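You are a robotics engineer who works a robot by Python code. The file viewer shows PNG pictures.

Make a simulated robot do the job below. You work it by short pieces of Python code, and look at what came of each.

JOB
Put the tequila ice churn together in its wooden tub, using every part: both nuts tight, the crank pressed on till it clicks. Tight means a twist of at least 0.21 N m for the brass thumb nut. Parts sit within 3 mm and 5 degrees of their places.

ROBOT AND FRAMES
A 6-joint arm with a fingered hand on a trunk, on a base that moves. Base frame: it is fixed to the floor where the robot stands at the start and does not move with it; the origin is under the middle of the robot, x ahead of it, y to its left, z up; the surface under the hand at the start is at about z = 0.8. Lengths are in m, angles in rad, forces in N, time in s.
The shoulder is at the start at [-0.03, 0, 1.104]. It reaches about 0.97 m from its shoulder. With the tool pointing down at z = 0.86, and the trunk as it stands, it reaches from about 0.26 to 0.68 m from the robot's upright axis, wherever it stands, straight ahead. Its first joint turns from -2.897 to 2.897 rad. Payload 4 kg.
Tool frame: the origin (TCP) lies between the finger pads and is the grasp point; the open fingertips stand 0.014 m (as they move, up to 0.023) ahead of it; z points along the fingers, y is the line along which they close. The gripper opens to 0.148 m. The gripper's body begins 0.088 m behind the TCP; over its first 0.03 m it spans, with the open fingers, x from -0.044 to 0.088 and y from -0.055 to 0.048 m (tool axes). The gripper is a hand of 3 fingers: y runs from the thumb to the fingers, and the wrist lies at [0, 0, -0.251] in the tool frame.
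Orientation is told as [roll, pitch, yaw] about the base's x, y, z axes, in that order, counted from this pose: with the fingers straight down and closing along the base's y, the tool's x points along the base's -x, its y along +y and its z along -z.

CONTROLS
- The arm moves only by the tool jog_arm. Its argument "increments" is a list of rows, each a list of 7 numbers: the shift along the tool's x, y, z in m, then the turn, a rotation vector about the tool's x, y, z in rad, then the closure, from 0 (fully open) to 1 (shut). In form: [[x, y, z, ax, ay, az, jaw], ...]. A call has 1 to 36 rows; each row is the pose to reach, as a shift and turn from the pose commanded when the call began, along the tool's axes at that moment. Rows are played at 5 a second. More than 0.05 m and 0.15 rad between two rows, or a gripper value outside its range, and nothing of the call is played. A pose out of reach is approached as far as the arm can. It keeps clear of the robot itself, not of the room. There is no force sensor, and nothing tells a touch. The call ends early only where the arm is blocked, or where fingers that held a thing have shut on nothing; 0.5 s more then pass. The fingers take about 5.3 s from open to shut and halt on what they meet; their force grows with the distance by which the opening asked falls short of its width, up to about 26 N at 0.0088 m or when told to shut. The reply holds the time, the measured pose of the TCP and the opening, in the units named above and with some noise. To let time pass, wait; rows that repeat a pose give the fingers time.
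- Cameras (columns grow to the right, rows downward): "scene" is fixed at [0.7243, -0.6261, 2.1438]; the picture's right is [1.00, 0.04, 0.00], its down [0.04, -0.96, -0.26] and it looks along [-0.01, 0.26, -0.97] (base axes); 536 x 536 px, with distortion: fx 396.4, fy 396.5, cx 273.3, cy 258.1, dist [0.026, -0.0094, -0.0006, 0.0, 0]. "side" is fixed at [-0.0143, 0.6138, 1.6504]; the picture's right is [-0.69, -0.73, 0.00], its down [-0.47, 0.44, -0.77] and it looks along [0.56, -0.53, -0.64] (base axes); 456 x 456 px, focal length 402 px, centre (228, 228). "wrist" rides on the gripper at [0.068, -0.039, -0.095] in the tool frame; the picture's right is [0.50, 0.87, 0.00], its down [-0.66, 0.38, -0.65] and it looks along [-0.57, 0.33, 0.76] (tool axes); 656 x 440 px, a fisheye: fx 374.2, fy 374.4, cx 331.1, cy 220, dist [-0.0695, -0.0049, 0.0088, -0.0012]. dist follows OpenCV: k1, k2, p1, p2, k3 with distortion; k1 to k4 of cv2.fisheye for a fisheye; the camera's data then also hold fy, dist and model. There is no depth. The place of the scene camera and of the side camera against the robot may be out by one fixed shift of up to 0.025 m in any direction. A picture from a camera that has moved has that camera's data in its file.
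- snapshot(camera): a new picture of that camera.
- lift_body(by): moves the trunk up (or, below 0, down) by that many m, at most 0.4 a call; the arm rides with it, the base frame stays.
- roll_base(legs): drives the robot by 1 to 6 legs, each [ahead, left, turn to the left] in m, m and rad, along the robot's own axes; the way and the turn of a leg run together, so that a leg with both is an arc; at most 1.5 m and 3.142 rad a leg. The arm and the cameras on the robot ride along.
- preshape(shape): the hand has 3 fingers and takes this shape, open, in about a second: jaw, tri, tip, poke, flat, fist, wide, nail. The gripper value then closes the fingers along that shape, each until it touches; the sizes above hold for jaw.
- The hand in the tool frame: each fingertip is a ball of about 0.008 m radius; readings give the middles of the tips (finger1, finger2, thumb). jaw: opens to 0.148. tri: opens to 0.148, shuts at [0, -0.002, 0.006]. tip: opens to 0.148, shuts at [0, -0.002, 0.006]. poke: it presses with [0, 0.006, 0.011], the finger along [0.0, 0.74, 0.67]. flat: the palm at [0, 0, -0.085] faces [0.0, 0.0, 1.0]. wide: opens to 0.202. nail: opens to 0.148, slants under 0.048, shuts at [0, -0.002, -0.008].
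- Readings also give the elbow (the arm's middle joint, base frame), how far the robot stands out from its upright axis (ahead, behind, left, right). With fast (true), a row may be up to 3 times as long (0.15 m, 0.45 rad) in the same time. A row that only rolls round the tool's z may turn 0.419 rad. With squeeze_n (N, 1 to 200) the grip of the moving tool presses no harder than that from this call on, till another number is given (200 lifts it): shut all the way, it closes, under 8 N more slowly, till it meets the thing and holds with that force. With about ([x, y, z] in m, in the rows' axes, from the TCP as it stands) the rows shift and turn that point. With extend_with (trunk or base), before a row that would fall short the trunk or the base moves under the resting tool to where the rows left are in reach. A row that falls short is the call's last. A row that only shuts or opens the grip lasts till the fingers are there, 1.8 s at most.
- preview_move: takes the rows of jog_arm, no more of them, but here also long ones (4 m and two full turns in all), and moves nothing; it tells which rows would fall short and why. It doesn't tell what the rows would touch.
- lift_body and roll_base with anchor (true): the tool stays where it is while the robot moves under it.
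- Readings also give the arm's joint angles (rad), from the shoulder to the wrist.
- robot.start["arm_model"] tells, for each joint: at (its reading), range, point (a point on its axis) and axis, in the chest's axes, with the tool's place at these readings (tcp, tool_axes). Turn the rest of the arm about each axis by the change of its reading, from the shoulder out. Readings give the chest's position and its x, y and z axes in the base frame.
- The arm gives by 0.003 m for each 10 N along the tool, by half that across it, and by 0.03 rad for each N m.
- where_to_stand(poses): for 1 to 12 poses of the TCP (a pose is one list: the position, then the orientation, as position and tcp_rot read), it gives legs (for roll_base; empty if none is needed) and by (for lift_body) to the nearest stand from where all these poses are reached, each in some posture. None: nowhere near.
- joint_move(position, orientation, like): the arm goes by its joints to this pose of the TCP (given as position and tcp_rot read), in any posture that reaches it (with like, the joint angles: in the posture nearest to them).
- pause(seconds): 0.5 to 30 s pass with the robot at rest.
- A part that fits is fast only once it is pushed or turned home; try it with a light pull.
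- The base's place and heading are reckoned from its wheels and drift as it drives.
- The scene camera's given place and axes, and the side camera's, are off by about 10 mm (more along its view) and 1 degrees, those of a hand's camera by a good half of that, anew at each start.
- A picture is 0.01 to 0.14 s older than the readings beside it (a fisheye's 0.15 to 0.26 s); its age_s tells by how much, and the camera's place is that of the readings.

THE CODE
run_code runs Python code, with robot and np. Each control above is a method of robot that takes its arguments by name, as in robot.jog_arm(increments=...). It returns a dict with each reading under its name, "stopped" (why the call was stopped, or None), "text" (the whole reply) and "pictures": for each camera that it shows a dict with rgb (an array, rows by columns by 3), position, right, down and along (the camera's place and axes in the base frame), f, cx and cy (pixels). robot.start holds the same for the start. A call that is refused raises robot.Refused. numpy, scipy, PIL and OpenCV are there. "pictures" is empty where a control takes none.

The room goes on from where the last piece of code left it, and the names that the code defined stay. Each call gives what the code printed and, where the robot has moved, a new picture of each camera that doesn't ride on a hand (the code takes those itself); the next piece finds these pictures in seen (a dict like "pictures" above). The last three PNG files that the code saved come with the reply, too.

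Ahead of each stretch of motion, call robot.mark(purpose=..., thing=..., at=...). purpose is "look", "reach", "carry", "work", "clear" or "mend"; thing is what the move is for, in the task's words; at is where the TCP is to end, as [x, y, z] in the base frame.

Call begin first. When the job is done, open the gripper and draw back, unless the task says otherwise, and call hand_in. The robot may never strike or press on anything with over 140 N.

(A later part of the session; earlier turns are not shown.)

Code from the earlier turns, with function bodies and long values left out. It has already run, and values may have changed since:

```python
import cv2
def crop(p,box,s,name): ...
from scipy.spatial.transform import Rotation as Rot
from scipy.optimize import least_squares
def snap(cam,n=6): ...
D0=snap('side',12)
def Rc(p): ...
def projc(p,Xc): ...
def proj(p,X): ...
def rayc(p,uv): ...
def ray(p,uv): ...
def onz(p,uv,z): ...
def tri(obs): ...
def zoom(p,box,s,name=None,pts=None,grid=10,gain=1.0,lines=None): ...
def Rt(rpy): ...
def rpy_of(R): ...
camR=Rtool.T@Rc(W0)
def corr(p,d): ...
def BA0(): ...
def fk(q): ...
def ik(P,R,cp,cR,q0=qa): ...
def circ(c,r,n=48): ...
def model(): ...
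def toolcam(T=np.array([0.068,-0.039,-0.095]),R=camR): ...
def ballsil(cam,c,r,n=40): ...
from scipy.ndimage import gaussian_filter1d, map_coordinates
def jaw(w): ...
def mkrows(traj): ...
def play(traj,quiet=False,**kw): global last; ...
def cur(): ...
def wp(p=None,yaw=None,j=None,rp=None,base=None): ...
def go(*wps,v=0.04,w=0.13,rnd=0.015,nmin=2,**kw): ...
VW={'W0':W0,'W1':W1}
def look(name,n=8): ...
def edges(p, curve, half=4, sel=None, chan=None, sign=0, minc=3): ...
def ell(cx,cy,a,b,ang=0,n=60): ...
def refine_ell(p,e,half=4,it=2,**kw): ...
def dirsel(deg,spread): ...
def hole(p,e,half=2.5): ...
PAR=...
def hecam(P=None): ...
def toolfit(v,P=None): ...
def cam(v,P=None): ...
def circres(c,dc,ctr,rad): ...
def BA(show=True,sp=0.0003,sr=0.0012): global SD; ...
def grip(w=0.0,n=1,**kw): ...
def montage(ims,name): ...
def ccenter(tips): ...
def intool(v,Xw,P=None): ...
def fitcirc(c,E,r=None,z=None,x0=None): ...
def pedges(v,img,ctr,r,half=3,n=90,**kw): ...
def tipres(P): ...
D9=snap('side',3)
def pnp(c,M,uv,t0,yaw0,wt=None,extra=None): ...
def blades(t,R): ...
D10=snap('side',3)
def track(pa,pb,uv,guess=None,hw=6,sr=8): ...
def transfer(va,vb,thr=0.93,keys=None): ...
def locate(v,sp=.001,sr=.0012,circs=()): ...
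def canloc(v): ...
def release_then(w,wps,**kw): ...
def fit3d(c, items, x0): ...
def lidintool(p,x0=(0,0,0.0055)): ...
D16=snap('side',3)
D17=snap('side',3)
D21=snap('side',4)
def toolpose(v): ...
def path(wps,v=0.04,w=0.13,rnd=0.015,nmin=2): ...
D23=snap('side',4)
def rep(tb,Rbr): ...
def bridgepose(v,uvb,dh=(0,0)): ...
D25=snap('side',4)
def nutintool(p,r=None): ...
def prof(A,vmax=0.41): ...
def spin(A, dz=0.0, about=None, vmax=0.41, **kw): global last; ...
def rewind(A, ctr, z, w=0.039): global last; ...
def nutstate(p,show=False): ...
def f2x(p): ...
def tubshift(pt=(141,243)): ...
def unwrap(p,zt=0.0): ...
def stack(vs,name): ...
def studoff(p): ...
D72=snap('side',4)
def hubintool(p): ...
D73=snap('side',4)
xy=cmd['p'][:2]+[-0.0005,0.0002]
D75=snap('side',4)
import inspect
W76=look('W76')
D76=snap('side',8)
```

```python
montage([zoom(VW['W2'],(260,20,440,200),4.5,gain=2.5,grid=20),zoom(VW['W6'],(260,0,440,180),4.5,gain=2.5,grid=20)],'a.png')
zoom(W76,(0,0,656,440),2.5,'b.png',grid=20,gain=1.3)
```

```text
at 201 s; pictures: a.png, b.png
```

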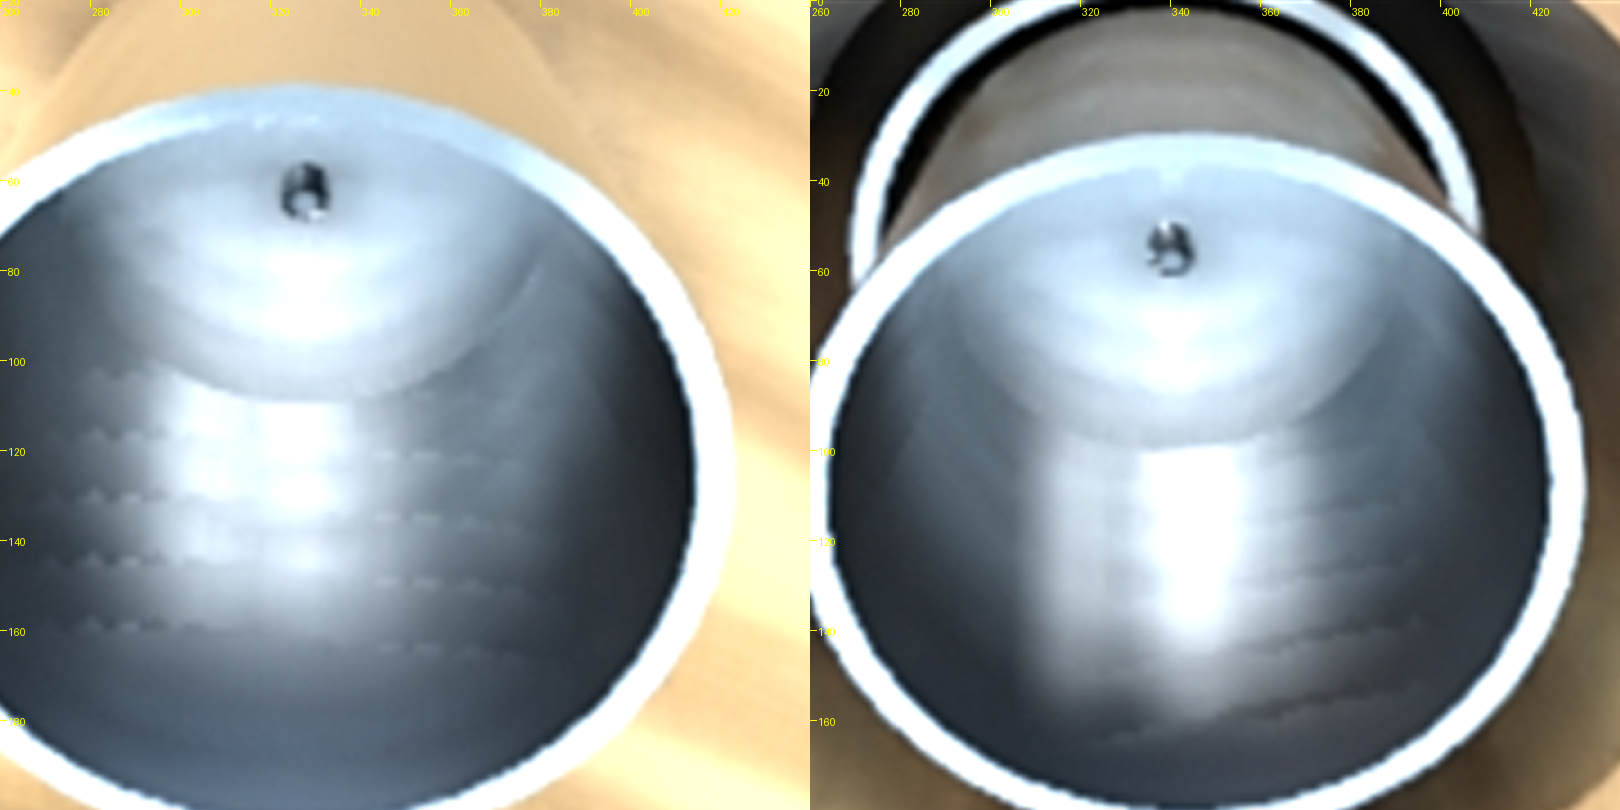

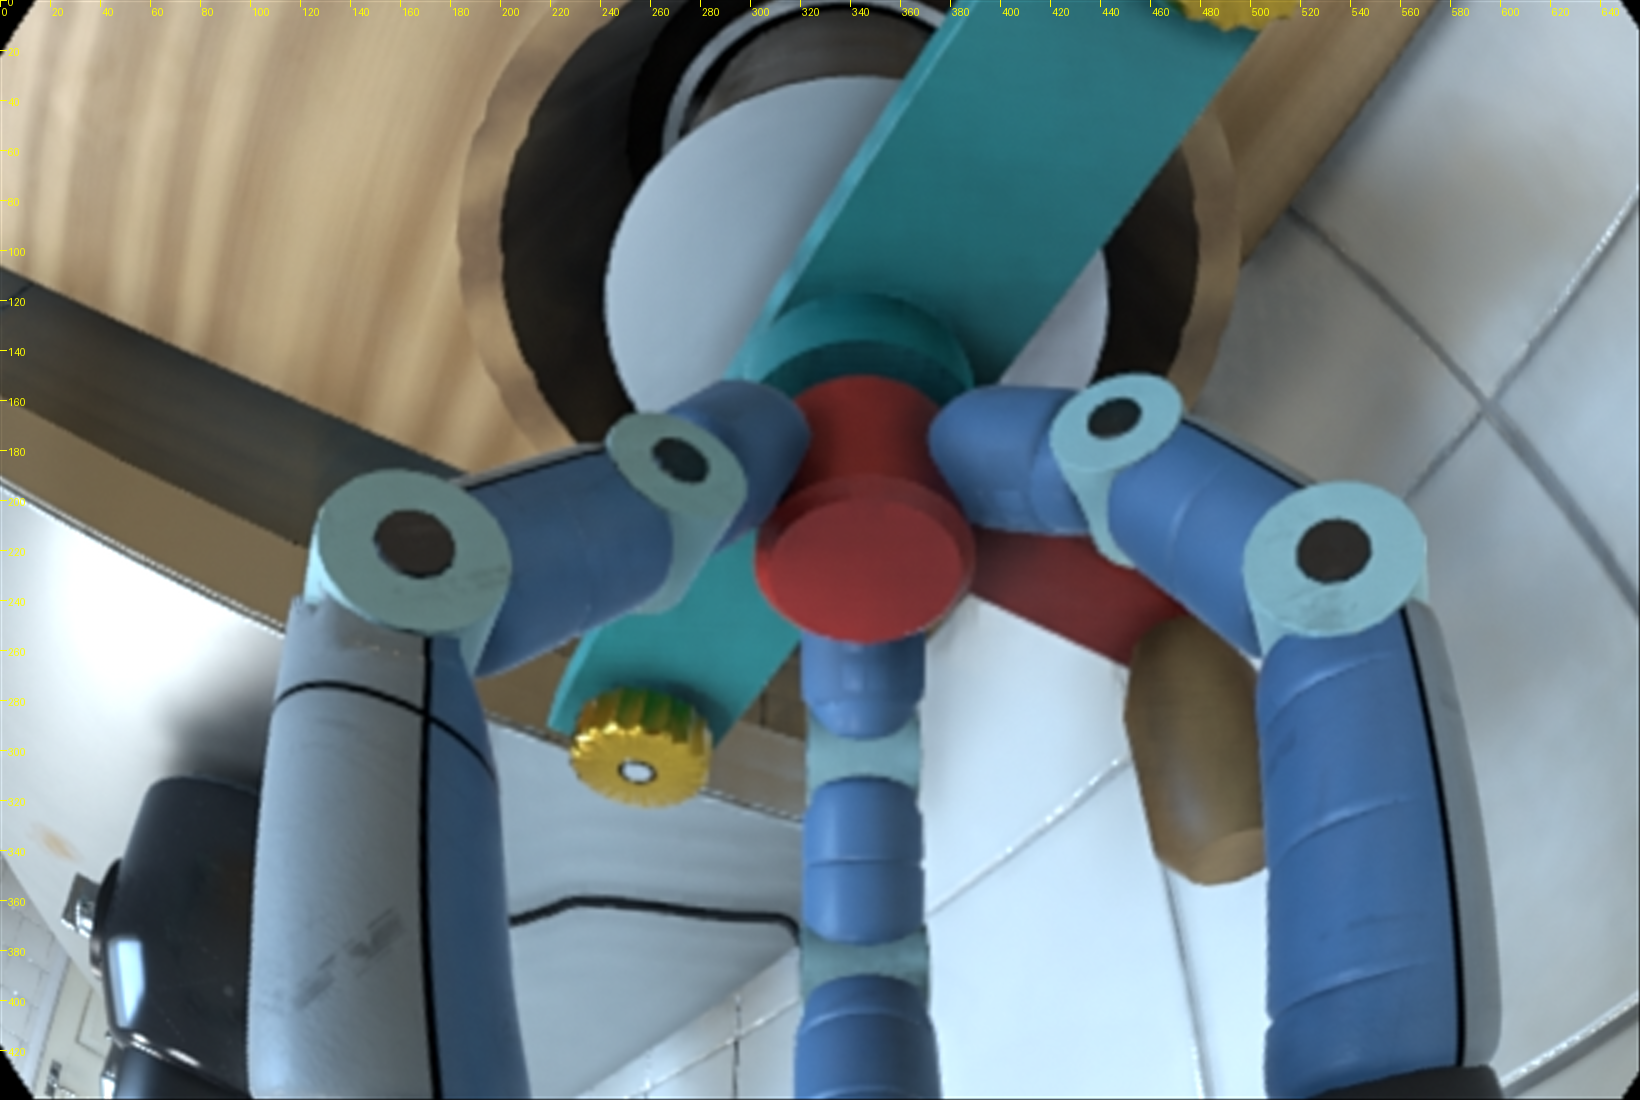

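```python
from scipy.ndimage import gaussian_filter
def feat(p,s=1.0):
    g=np.log(np.asarray(p['rgb'],float)+12)
    return gaussian_filter(g,(s,s,0))-gaussian_filter(g,(4*s,4*s,0))
def polypts(poly):
    m=np.zeros((440,656),'uint8'); cv2.fillPoly(m,[np.array(poly,'int32')],1); v,u=np.nonzero(m); return np.c_[u,v].astype(float)
c76=cam('W76')
nw=np.cross(PAR['tB']-PAR['tA'],[0,0,1]); nw/=np.linalg.norm(nw)
def onwall(c,uv):
    d=ray(c,uv); return c['position']+d*(((PAR['tA']-c['position'])@nw)/(d@nw))[:,None]
regs=[([(30,30),(170,20),(170,150),(30,95)],0.798),
      ([(178,50),(215,20),(225,25),(207,70),(210,130),(222,160),(200,160),(178,110)],0.925),
      ([(236,90),(255,58),(268,62),(250,95),(250,135),(260,155),(248,157),(236,130)],0.942),
      ([(318,100),(362,30),(374,36),(330,105)],0.965),
      ([(452,70),(485,28),(494,34),(460,82)],0.969),
      ([(243,298),(267,298),(267,318),(243,318)],0.9848),
      ([(320,136),(345,131),(370,137),(370,146),(345,141),(320,146)],0.985),
      ([(520,60),(640,60),(640,230),(585,220),(575,180),(520,130)],'w'),
      ([(380,340),(440,290),(440,330),(380,380)],'w')]
F76=feat(W76); Xs=[];Is=[];Ri=[]
for i,(poly,z) in enumerate(regs):
    uv=polypts(poly); Xs.append(onwall(c76,uv) if z=='w' else onz(c76,uv,z)); Is.append(F76[uv[:,1].astype(int),uv[:,0].astype(int)]); Ri.append(np.full(len(uv),i))
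UVs=np.vstack([polypts(p_) for p_,_ in regs]).astype(int)
Xs=np.vstack(Xs);Ri=np.concatenate(Ri)
def alignW(v,x0=None):
    x=np.zeros(6) if x0 is None else x0
    for s in (2.0,1.0):
        Fr=feat(W76,s)[UVs[:,1],UVs[:,0]]; F=feat(VW[v],s)
        def ff(x):
            P=dict(PAR);P['n'+v]=x; uv=proj(cam(v,P),Xs)
            return (np.stack([map_coordinates(F[...,k],[uv[:,1],uv[:,0]],order=1,mode='nearest') for k in range(3)],1)-Fr).ravel()
        sol=least_squares(lambda y:ff(y*1e-3-0.1),(x+0.1)*1e3,diff_step=2e-4,loss='soft_l1',f_scale=.02); x=sol.x*1e-3-0.1
    return x,sol.fun.std()
for v in ('W73','W74','W75','W76'):
    x,e=alignW(v); P=dict(PAR);P['n'+v]=x; t,R=toolfit(v,P)
    print(v,'tcp',t.round(5),'minus cmd',((t-VW[v]['cmd'][:3])*1e3).round(2),'rot',Rot.from_matrix(R@Rt(VW[v]['cmd'][3:6]).T).as_rotvec().round(4),round(e,4))
for v in ('W71','W72','W73','W74','W75','W76'):
    print(v,[ (np.round(track(W76,VW[v],np.array(q,float),hw=hw)[0]-q,2).tolist()) for q,hw in (((345,205),22),((472,346),11),((447,264),8),((272,184),14),((445,166),14))])
```

```text
W73 tcp [0.7704 0.1435 1.0173] minus cmd [-2.13  0.44 -0.18] rot [ 0.0031  0.0016 -0.0023] 0.016
W74 tcp [0.7702 0.1432 1.0053] minus cmd [-1.84 -0.14  3.3 ] rot [ 0.0036 -0.0011 -0.0024] 0.0137
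W75 tcp [0.7703 0.1432 1.0043] minus cmd [-1.74 -0.09  8.75] rot [ 0.003  -0.0041 -0.0026] 0.0134
W76 tcp [0.7702 0.1429 1.0086] minus cmd [-1.83 -0.39 -1.39] rot [ 0.0032  0.0009 -0.0025] 0.0
W71 [[1.88, 1.08], [-8.0, 8.0], [1.5, -1.67], [0.79, 0.98], [1.77, 1.39]]
W72 [[2.23, 0.99], [1.62, -3.09], [1.15, -1.8], [0.97, 0.64], [1.26, 0.68]]
W73 [[1.32, -0.05], [-0.08, -4.74], [1.77, -2.02], [0.54, 0.2], [0.65, -0.46]]
W74 [[0.63, 1.12], [0.28, -2.19], [1.32, -0.83], [0.44, 0.26], [0.35, -0.18]]
W75 [[0.35, 3.02], [0.65, -0.42], [1.34, 0.25], [0.41, 0.32], [0.46, -0.09]]
W76 [[-0.0, -0.01], [0.08, 0.05], [-0.0, 0.01], [-0.0, 0.0], [-0.0, 0.02]]
at 201 s; pictures: none, as the robot has not moved
```

```python
hc=hecam()
print(onz(hc,np.array([[345,228.]]),-0.004),onz(hc,np.array([[490,343.]]),-0.030),onz(hc,np.array([[345,149.5]]),0.020))
def band(pts,w=3):
    m=np.zeros((440,656),'uint8'); cv2.polylines(m,[np.array(pts,'int32')],False,1,2*w+1); v,u=np.nonzero(m); return np.c_[u,v].astype(float)
ht=onz(hc,np.array([[490,343.]]),-0.030)[0]
def onvert(uv,c):
    n=np.r_[(c-hc['position'])[:2],0]; d=ray(hc,uv); return hc['position']+d*(((c-hc['position'])@n)/(d@n))[:,None]
items=[(band([(324,155),(334,151),(345,149),(356,151),(366,155)],2),0.020),
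       (band([(315,212),(328,203),(345,199),(362,202),(376,211),(383,224)]),-0.004),
       (band([(322,196),(333,191),(345,189),(358,191),(368,195)]),-0.001),
       (band([(330,254),(345,257),(360,254)],2),-0.004),
       (band([(303,228),(306,239),(314,248)],2),-0.002),
       (band([(395,240),(445,263)]),0.013),
       (band([(452,272),(450,286),(455,315),(462,340)]),'v'),
       (band([(464,344),(472,350),(484,353),(498,351)]),-0.030)]
UVc=np.vstack([u for u,_ in items]); Xc=np.vstack([onvert(u,ht) if z=='v' else onz(hc,u,z) for u,z in items]); UVc=UVc.astype(int)
c0=np.array([0,0.001,0.008])
def alignC(v):
    x=np.zeros(6)
    for s in (2.0,1.0):
        Fr=feat(W76,s)[UVc[:,1],UVc[:,0]]; F=feat(VW[v],s)
        def ff(x):
            uv=proj(hc,Rot.from_rotvec(x[3:]).apply(Xc-c0)+c0+x[:3])
            return (np.stack([map_coordinates(F[...,k],[uv[:,1],uv[:,0]],order=1,mode='nearest') for k in range(3)],1)-Fr).ravel()
        sc=np.array([1,1,1,20,20,20])*1e-3
        sol=least_squares(lambda y:ff((y-100)*sc),x/sc+100,diff_step=2e-4,loss='soft_l1',f_scale=.02); x=(sol.x-100)*sc
    return x,sol.fun.std()
for v in ('W72','W73','W74','W75'):
    x,e=alignC(v); print(v,(x[:3]*1e3).round(2),np.degrees(x[3:]).round(2),round(e,3))
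box=(290,130,520,370)
montage([zoom(dict(rgb=128+3*(W76['rgb']-VW[k]['rgb'])),box,3,grid=20) for k in ('W74','W75')],'a.png')
```

```text
[[-0.0023  0.0002 -0.004 ]] [[-0.0047  0.0645 -0.03  ]] [[ 0.0107 -0.007   0.02  ]]
W72 [-0.08  0.79  0.43] [ 0.94 -0.08 -0.27] 0.066
W73 [0.02 0.45 0.43] [ 0.62 -0.35 -0.65] 0.042
W74 [-0.15  0.34 -0.06] [ 0.5   0.07 -0.51] 0.028
W75 [-0.14  0.22 -0.99] [ 0.69  0.16 -0.5 ] 0.03
at 201 s; pictures: a.png
```

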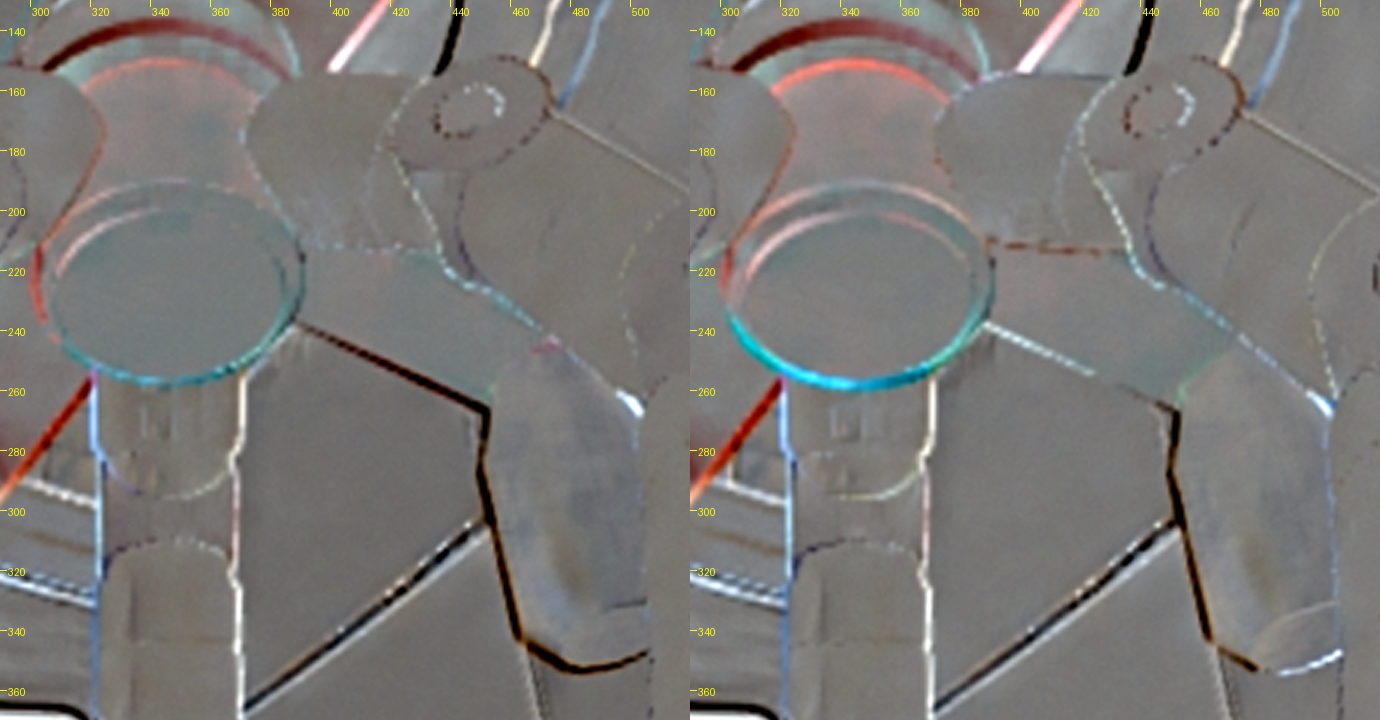

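```python
robot.mark(purpose='work',thing='crank',at=[float(xy[0]),float(xy[1]),1.028])
r=play([wp([*xy,z]) for z in (1.013,1.017,1.021,1.024,1.0265,1.0277,1.028)])
W77=look('W77'); D77=snap('side',8)
box=(120,170,210,280)
dd=dict(rgb=128+4*(D77['rgb']-D76['rgb']))
montage([zoom(D76,box,7),zoom(D77,box,7),zoom(dd,box,7)],'b.png')
montage([zoom(d,(145,175,175,220),14,gain=1.2) for d in (D72,D73,D77)],'c.png')
montage([zoom(W76,(0,0,656,440),1.4,grid=50),zoom(W77,(0,0,656,440),1.4,grid=50)],'a.png')
v='W77'; x,e=alignW(v); P=dict(PAR);P['n'+v]=x; t,R=toolfit(v,P)
print(v,'tcp',t.round(5),'minus cmd',((t-VW[v]['cmd'][:3])*1e3).round(2),'rot',Rot.from_matrix(R@Rt(VW[v]['cmd'][3:6]).T).as_rotvec().round(4),round(e,4))
x,e=alignC(v); print(v,(x[:3]*1e3).round(2),np.degrees(x[3:]).round(2),round(e,3))
```

```text
t 202.8 pos [0.7693, 0.1435, 1.0278] rot [0.001, 0.003, -1.294] err mm [-2.7  0.2 -0.2] w 0.0231 tips [[0.0148, 0.0089, 0.0052], [-0.0166, 0.009, 0.0047], [0.0001, -0.0181, 0.0047]] q [0.19, 0.66, 0.0, 1.037, 0.031, 1.297, -0.185] chest [0.1055, 0.0648, 1.1088]
W77 cam in read tool [ 0.0676 -0.0378 -0.0943] [ 0.0007 -0.0008 -0.0011] | in cmd tool [ 0.0684 -0.0402 -0.0943] [-0.0003  0.0022  0.0018]
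W77 tcp [0.77   0.1429 1.0279] minus cmd [-2.   -0.37 -0.1 ] rot [ 0.0048  0.0012 -0.0014] 0.0256
W77 [-0.05  0.2   0.22] [ 0.01 -0.01  0.01] 0.036
at 203 s; pictures: scene, side, b.png, c.png, a.png
```

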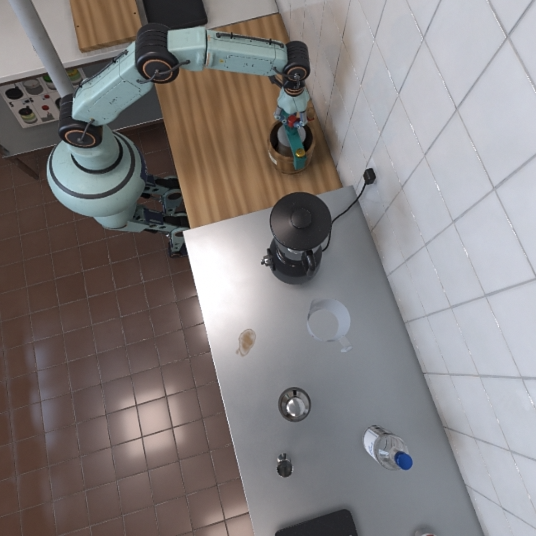

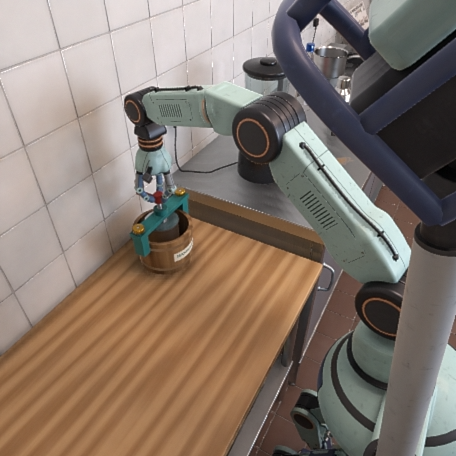

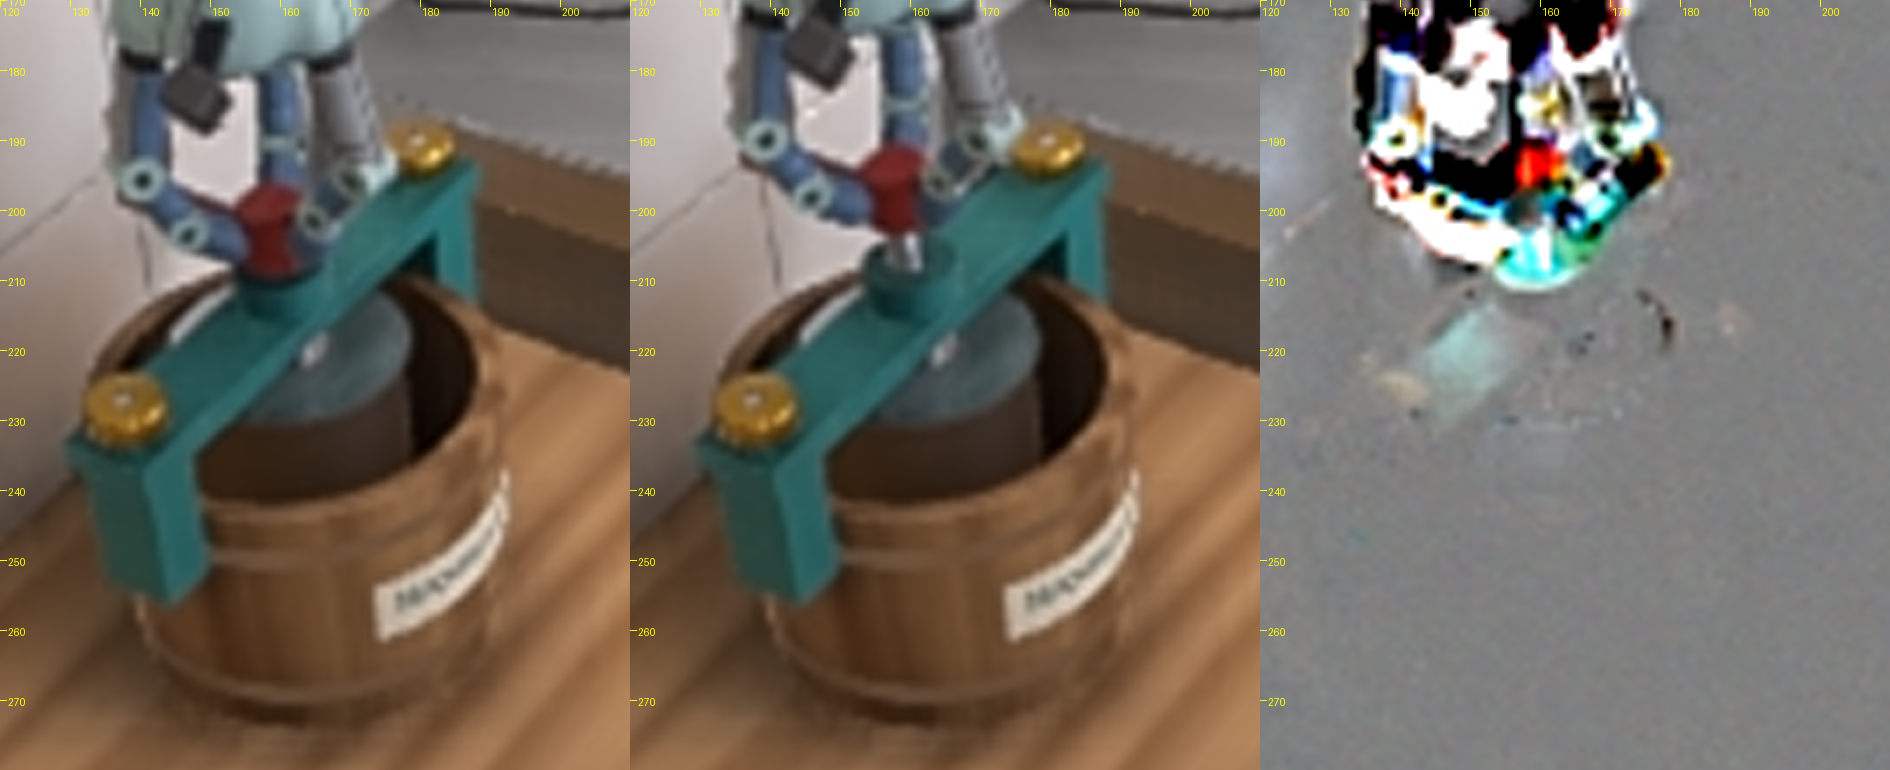

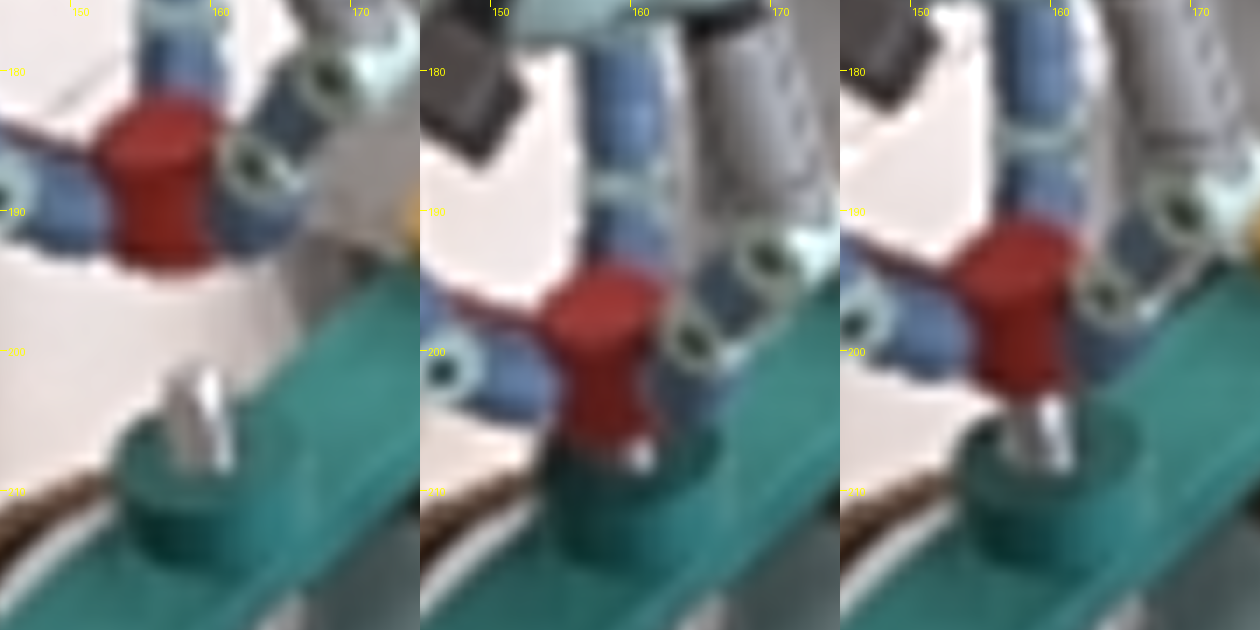

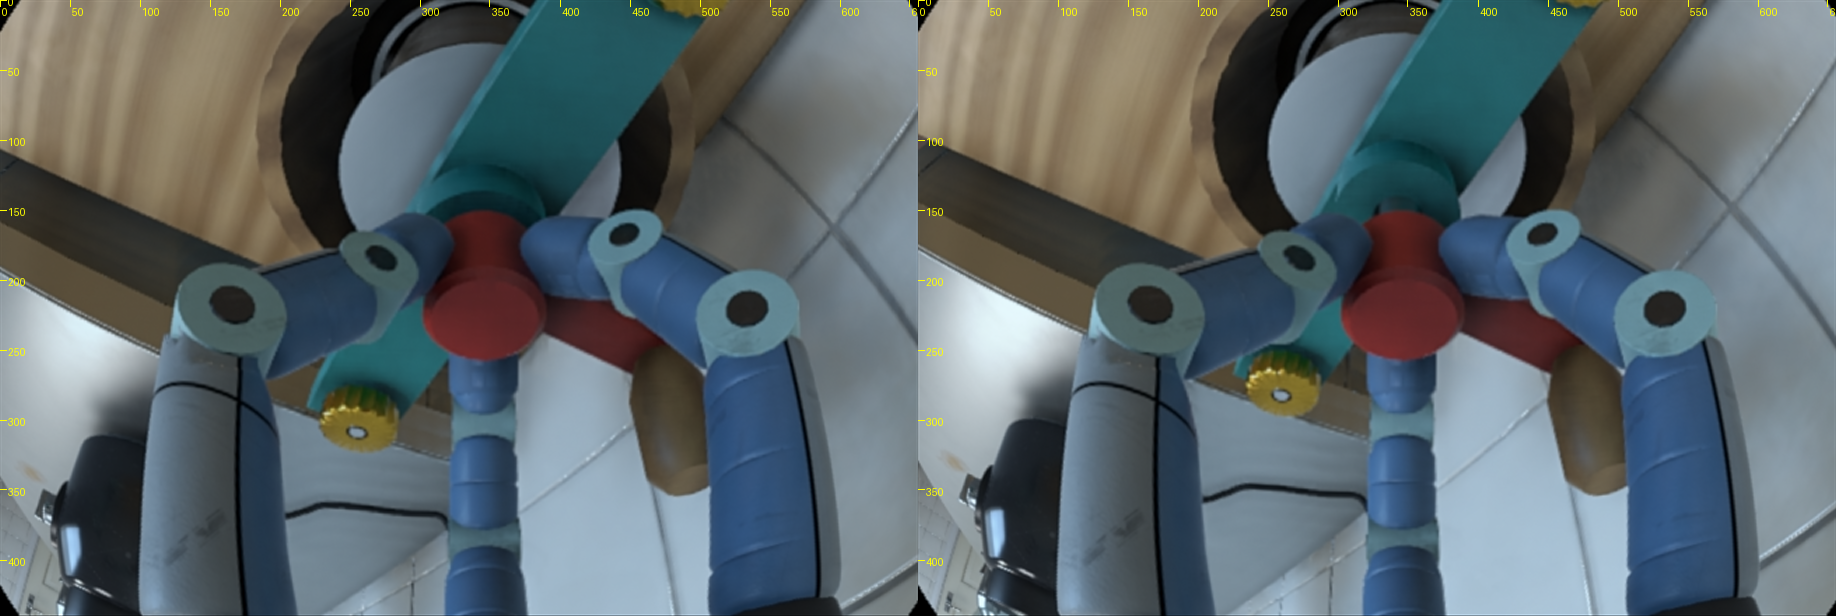

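```python
montage([zoom(d,(152,196,168,214),24,gain=1.0,grid=2) for d in (D25,D72,D77)],'a.png')
montage([zoom(d,b,14,gain=1.0,grid=5) for d,b in ((D9,(147,152,165,200)),(D10,(147,157,165,205)),(D16,(151,196,169,244)),(D21,(151,196,169,244)),(D23,(151,196,169,244)),(D77,(151,196,169,244)))],'b.png')
montage([zoom(VW['W72'],(315,100,375,160),10,gain=1.6),zoom(W77,(315,110,375,170),10,gain=2.5)],'c.png')
np.set_printoptions(linewidth=200)
for d in (D72,D77): print(d['rgb'][199:211,155:165,1].round().astype(int))
```

```text
[[185 182 179 177 174 165 160 154 148 138]
 [184 184 181 176 171 167 161 153 152 144]
 [185 185 178 158 150 165 158 153 156 145]
 [186 186 145 132 146 202 144 152 154 126]
 [191 190 128 105 149 246 141 132 124 105]
 [192 163 109  98 106 191 126  91  94  98]
 [109  82  94 102  96 141 129  91  96 100]
 [ 64  68  92 104  96 113 140  86  91  98]
 [ 73  75  84 104  94 103 150  84  88  98]
 [ 77  77  87 102  96 104 150  93  93  97]
 [ 79  77  80  85  83  79  94  85  92  96]
 [ 79  80  78  79  79  79  79  84  92  98]]
[[ 39  22  25  27  30  37  45  50  55  68]
 [ 37  24  25  27  30  37  45  49  53  61]
 [ 31  22  25  26  29  35  46  48  52  63]
 [ 43  20  23  26  28  32  48  56  56  69]
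 [120  70  38  32  45  79  68  64  80  95]
 [201 152  82  60  90 173 116  70  77  89]
 [110  76  78  70  91 177 124  68  76  80]
 [ 42  48  87  75  77 135 126  66  72  78]
 [ 51  63  98  81  71 105 137  66  69  80]
 [ 57  59  75  80  77 106 139  77  76  80]
 [ 61  58  58  63  61  70  79  67  78  82]
 [ 62  62  59  57  58  59  60  66  81  91]]
at 203 s; pictures: a.png, b.png, c.png
```

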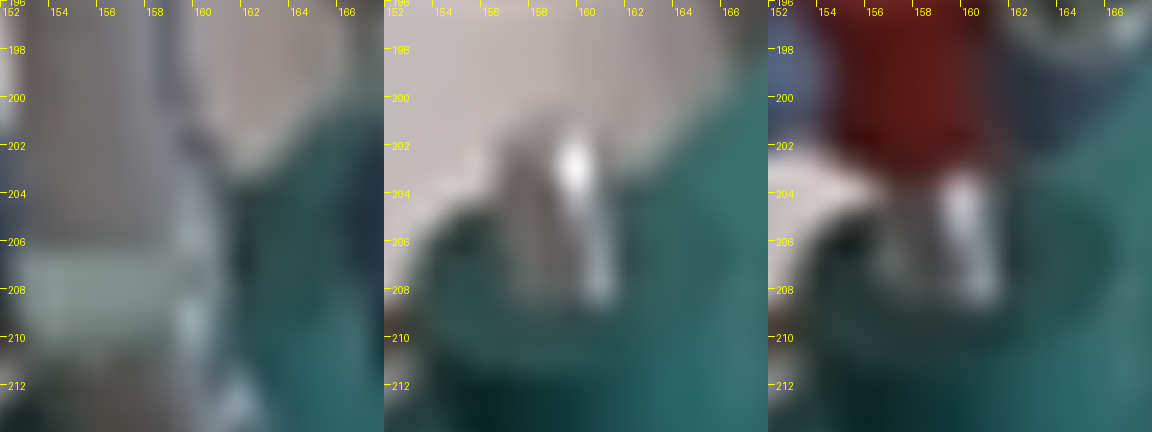

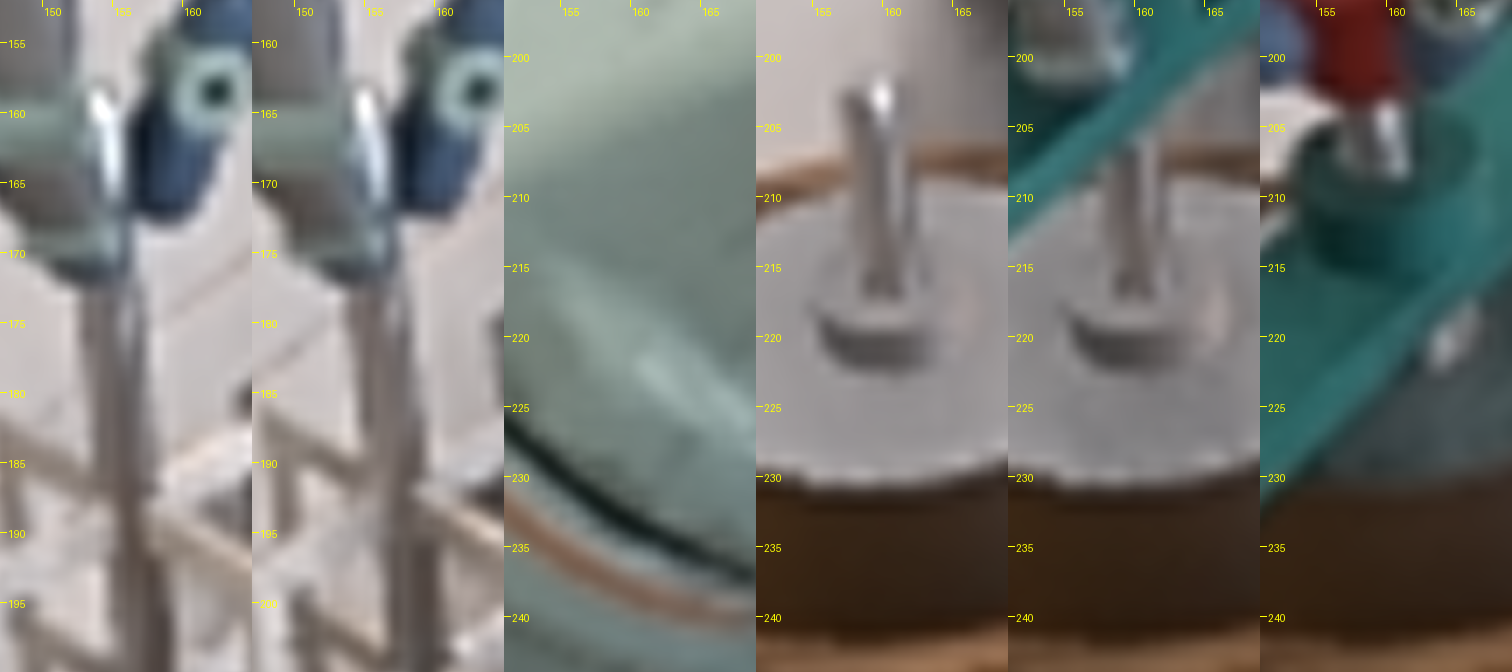

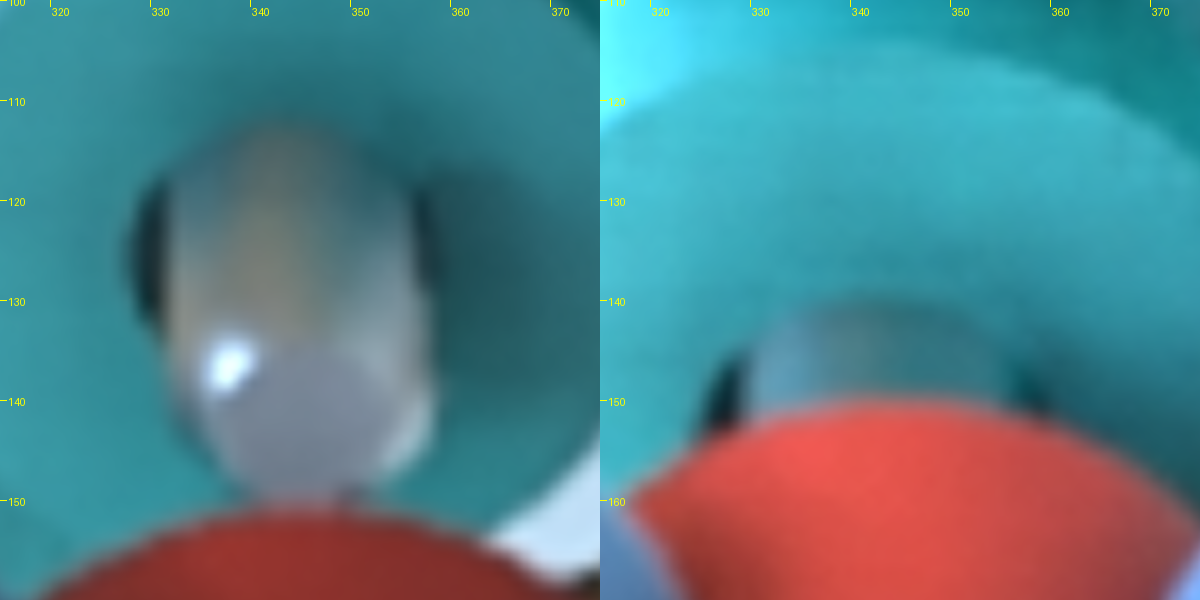

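```python
for nm,d in (('D21',D21),('D73',D73)): print(nm); print(np.c_[np.arange(201,218),d['rgb'][201:218,156:166,1].round().astype(int)])
print(D9['rgb'][157:186,151:160,1].round().astype(int))
print(VW['W72']['rgb'][110:136:2,343].round().astype(int)); print(W77['rgb'][138:151:2,343].round().astype(int))
for k in ('W26','W69','W65'):
    c=cam(k); print(k,VW[k]['cmd'],proj(c,[[0.771,0.142,0.985],[0.771,0.142,1.0035]]).round(1))
montage([zoom(VW['W26'],(315,120,375,190),10,gain=1.6),zoom(VW['W20'],(315,100,375,190),10,gain=1.6)],'c.png')
```

```text
D21
[[201 185 182 174 168 173 161 145 140 136 128]
 [202 185 174 160 166 206 142 134 136 134 129]
 [203 184 146 112 153 246 143 128 134 133 128]
 [204 186 147 100 106 188 134 128 133 132 127]
 [205 187 158 110 103 142 136 131 130 130 127]
 [206 188 164 116 103 115 132 128 127 124 122]
 [207 170 153 117 103 104 140 113 107 102  93]
 [208 119 120 116 105 102 146 101  96  90  82]
 [209 107 112 116 106 101 146 108 134 136 130]
 [210 123 148 127 108 101 143 119 154 155 153]
 [211 152 154 128 110 104 142 114 155 154 151]
 [212 153 147 124 113 104 127 110 154 156 154]
 [213 153 148 128 116 103 116 117 141 146 152]
 [214 146 139 133 116 100 109 126 132 144 148]
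 [215 138 135 138 115  99 106 134 127 142 148]
 [216 139 141 140  98  95 103 142 125 142 149]
 [217 142 144 142 111 110 103 140 142 142 146]]
D73
[[201  24  23  24  24  30  44  55  64  91  97]
 [202  31  24  24  24  35  56  54  52  58  71]
 [203  32  24  25  26  34  55  52  52  52  62]
 [204  26  24  23  25  30  47  52  50  52  66]
 [205  25  24  24  27  26  37  54  51  54  70]
 [206  32  30  28  30  42  61  51  57  59  63]
 [207  34  35  39  46  84 122  62  57  64  62]
 [208  33  38  46  54  89 131  70  59  66  62]
 [209  36  37  44  48  56  68  56  62  68  73]
 [210  38  38  45  48  48  48  56  66  82  99]
 [211  38  41  46  50  52  58  70  87  99 103]
 [212  40  45  52  56  62  72  81  93 100 102]
 [213  41  45  51  53  60  72  81  92  98 101]
 [214  41  44  49  52  58  72  80  90  96 102]
 [215  52  48  50  52  58  68  78  86  91 104]
 [216  76  72  65  63  65  69  74  83 100 100]
 [217  80  80  78  77  74  74  82  94  92  92]]
[[122 129 188 201 202 206 149  91  99]
 [121 143 176 179 177 209 163  87  97]
 [126 137 156 246 172 197 123  59  97]
 [145 133 143 255 238 161  69  41  84]
 [138 130 140 198 234 117  35  44  66]
 [123 125 153 175 246 113  29  46  61]
 [112 116 135 156 251 118  33  51  65]
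 [107 114 111 128 238 116  37  55  71]
 [ 92 105 112 113 199 110  45  59  74]
 [ 90  99 110 110 151 101  44  57  71]
 [ 87  92 108 121 116  88  69  51  60]
 [ 85  91 106 134 140 117 160 127 121]
 [113 118 127 145 165 124 199 210 206]
 [113 117 116 121 149 115 194 206 202]
 [ 85  71  77  83 104 106 188 202 197]
 [142  98  75  80  98 123 167 200 198]
 [205 193 121 110 107 132 145 200 198]
 [202 195 122 111 103 150 144 197 190]
 [201 203 123 110 110 158 129 190 194]
 [201 202 118 108 108 144 124 206 204]
 [200 200 136 112 104 124 114 206 200]
 [197 197 145 114 101 109 116 202 199]
 [195 194 155 114 100  98 116 187 197]
 [190 188 164 113  99  94 120 182 197]
 [176 195 174 113  98  90 118 168 195]
 [182 195 182 113  98  90 118 164 195]
 [186 191 178 111 100  89 114 149 192]
 [156 174 188 113  99  89 112 139 179]
 [132 141 162 110  99  89 109 133 193]]
[[25 67 73]
 [32 62 66]
 [44 62 63]
 [50 64 65]
 [54 66 67]
 [57 68 68]
 [64 74 71]
 [68 76 72]
 [72 78 74]
 [74 79 75]
 [77 81 78]
 [80 84 82]
 [80 86 89]]
[[21 58 64]
 [20 49 54]
 [23 46 50]
 [26 48 52]
 [26 48 52]
 [29 48 51]
 [60 45 46]]
W26 [ 0.7705  0.1401  1.035   0.      0.     -0.2067  0.6622] [[347.7 145.7]
 [349.3 169. ]]
W69 [ 0.8007  0.0506  0.985   0.      0.     -1.9481  0.6892] [[ 294.4  -96. ]
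 [ 284.9 -109.5]]
W65 [ 0.7451  0.2328  0.9854  0.      0.     -2.6481  0.7027] [[491.4 314.9]
 [500.4 346.8]]
at 203 s; pictures: c.png
```

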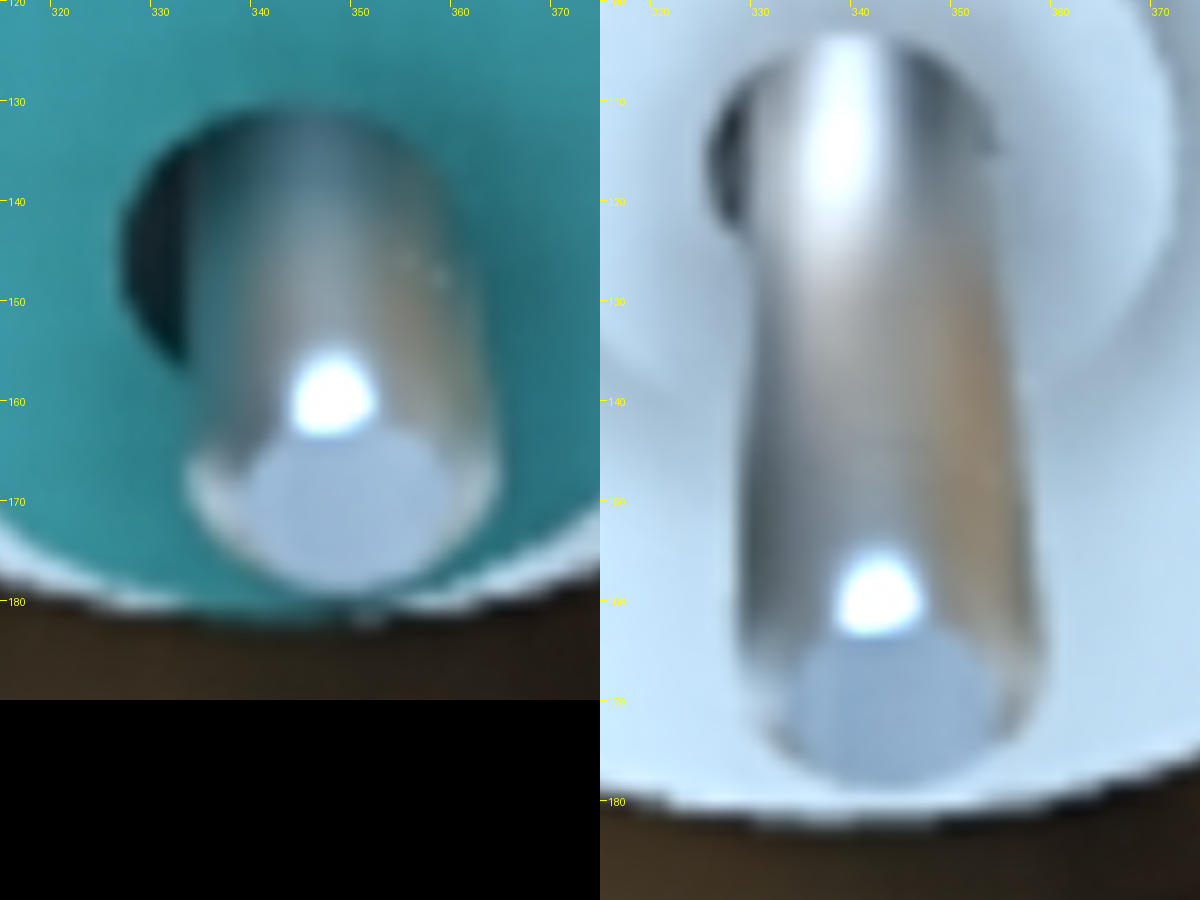

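```python
xy2=xy+np.array([0.001,0.0009])
robot.mark(purpose='work',thing='crank',at=[float(xy2[0]),float(xy2[1]),1.032])
r=play([wp([*(xy+(xy2-xy)*s),1.028+0.004*s]) for s in (0.35,0.7,0.95,1.0)])
W78=look('W78'); D78=snap('side',8)
box=(120,170,210,280)
dd=dict(rgb=128+4*(D78['rgb']-D77['rgb']))
montage([zoom(D77,box,7),zoom(D78,box,7),zoom(dd,box,7)],'b.png')
montage([zoom(d,(152,196,168,214),24,gain=1.0,grid=2) for d in (D72,D77,D78)],'a.png')
montage([zoom(w_,(305,105,385,170),10,gain=2.5) for w_ in (W77,W78)],'c.png')
v='W78'; x,e=alignW(v); P=dict(PAR);P['n'+v]=x; t,R=toolfit(v,P)
print(v,'tcp',t.round(5),'minus cmd',((t-VW[v]['cmd'][:3])*1e3).round(2),'rot',Rot.from_matrix(R@Rt(VW[v]['cmd'][3:6]).T).as_rotvec().round(4),round(e,4))
x,e=alignC(v); print(v,(x[:3]*1e3).round(2),np.degrees(x[3:]).round(2),round(e,3))
print(D78['rgb'][199:211,155:165,1].round().astype(int))
```

```text
t 203.6 pos [0.7704, 0.145, 1.0326] rot [0.001, 0.003, -1.294] err mm [-2.6  0.8  0.6] w 0.0238 tips [[0.0155, 0.0079, 0.005], [-0.0166, 0.009, 0.0047], [0.0001, -0.0181, 0.0047]] q [0.188, 0.661, 0.0, 1.021, 0.031, 1.311, -0.182] chest [0.1055, 0.0648, 1.1088]
W78 cam in read tool [ 0.067  -0.0398 -0.0936] [-0.     -0.0002 -0.0015] | in cmd tool [ 0.0684 -0.042  -0.0944] [-0.0011  0.0028  0.0014]
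W78 tcp [0.7707 0.1441 1.032 ] minus cmd [-2.33 -0.13 -0.02] rot [ 0.0043  0.0014 -0.0015] 0.0243
W78 [-0.13  0.21  0.44] [-0.02  0.15 -0.18] 0.052
[[ 31  27  30  32  42  59  55  58  62  63]
 [ 24  28  30  32  36  52  51  52  58  79]
 [ 39  24  28  31  38  68  64  75  95 137]
 [118  91  51  43  91 163 131 161 177 150]
 [205 205 111  80 162 247 140 142 142 111]
 [202 170  94  72 114 212 116  77  84  85]
 [108  74  82  88  92 164 114  68  76  81]
 [ 48  53  90  82  80 125 120  68  76  83]
 [ 58  68 100  86  77 106 130  65  74  84]
 [ 64  64  80  87  83 109 140  80  80  85]
 [ 67  64  62  68  67  74  83  73  84  86]
 [ 67  67  63  61  63  64  64  70  85  93]]
at 204 s; pictures: scene, side, b.png, a.png, c.png
```

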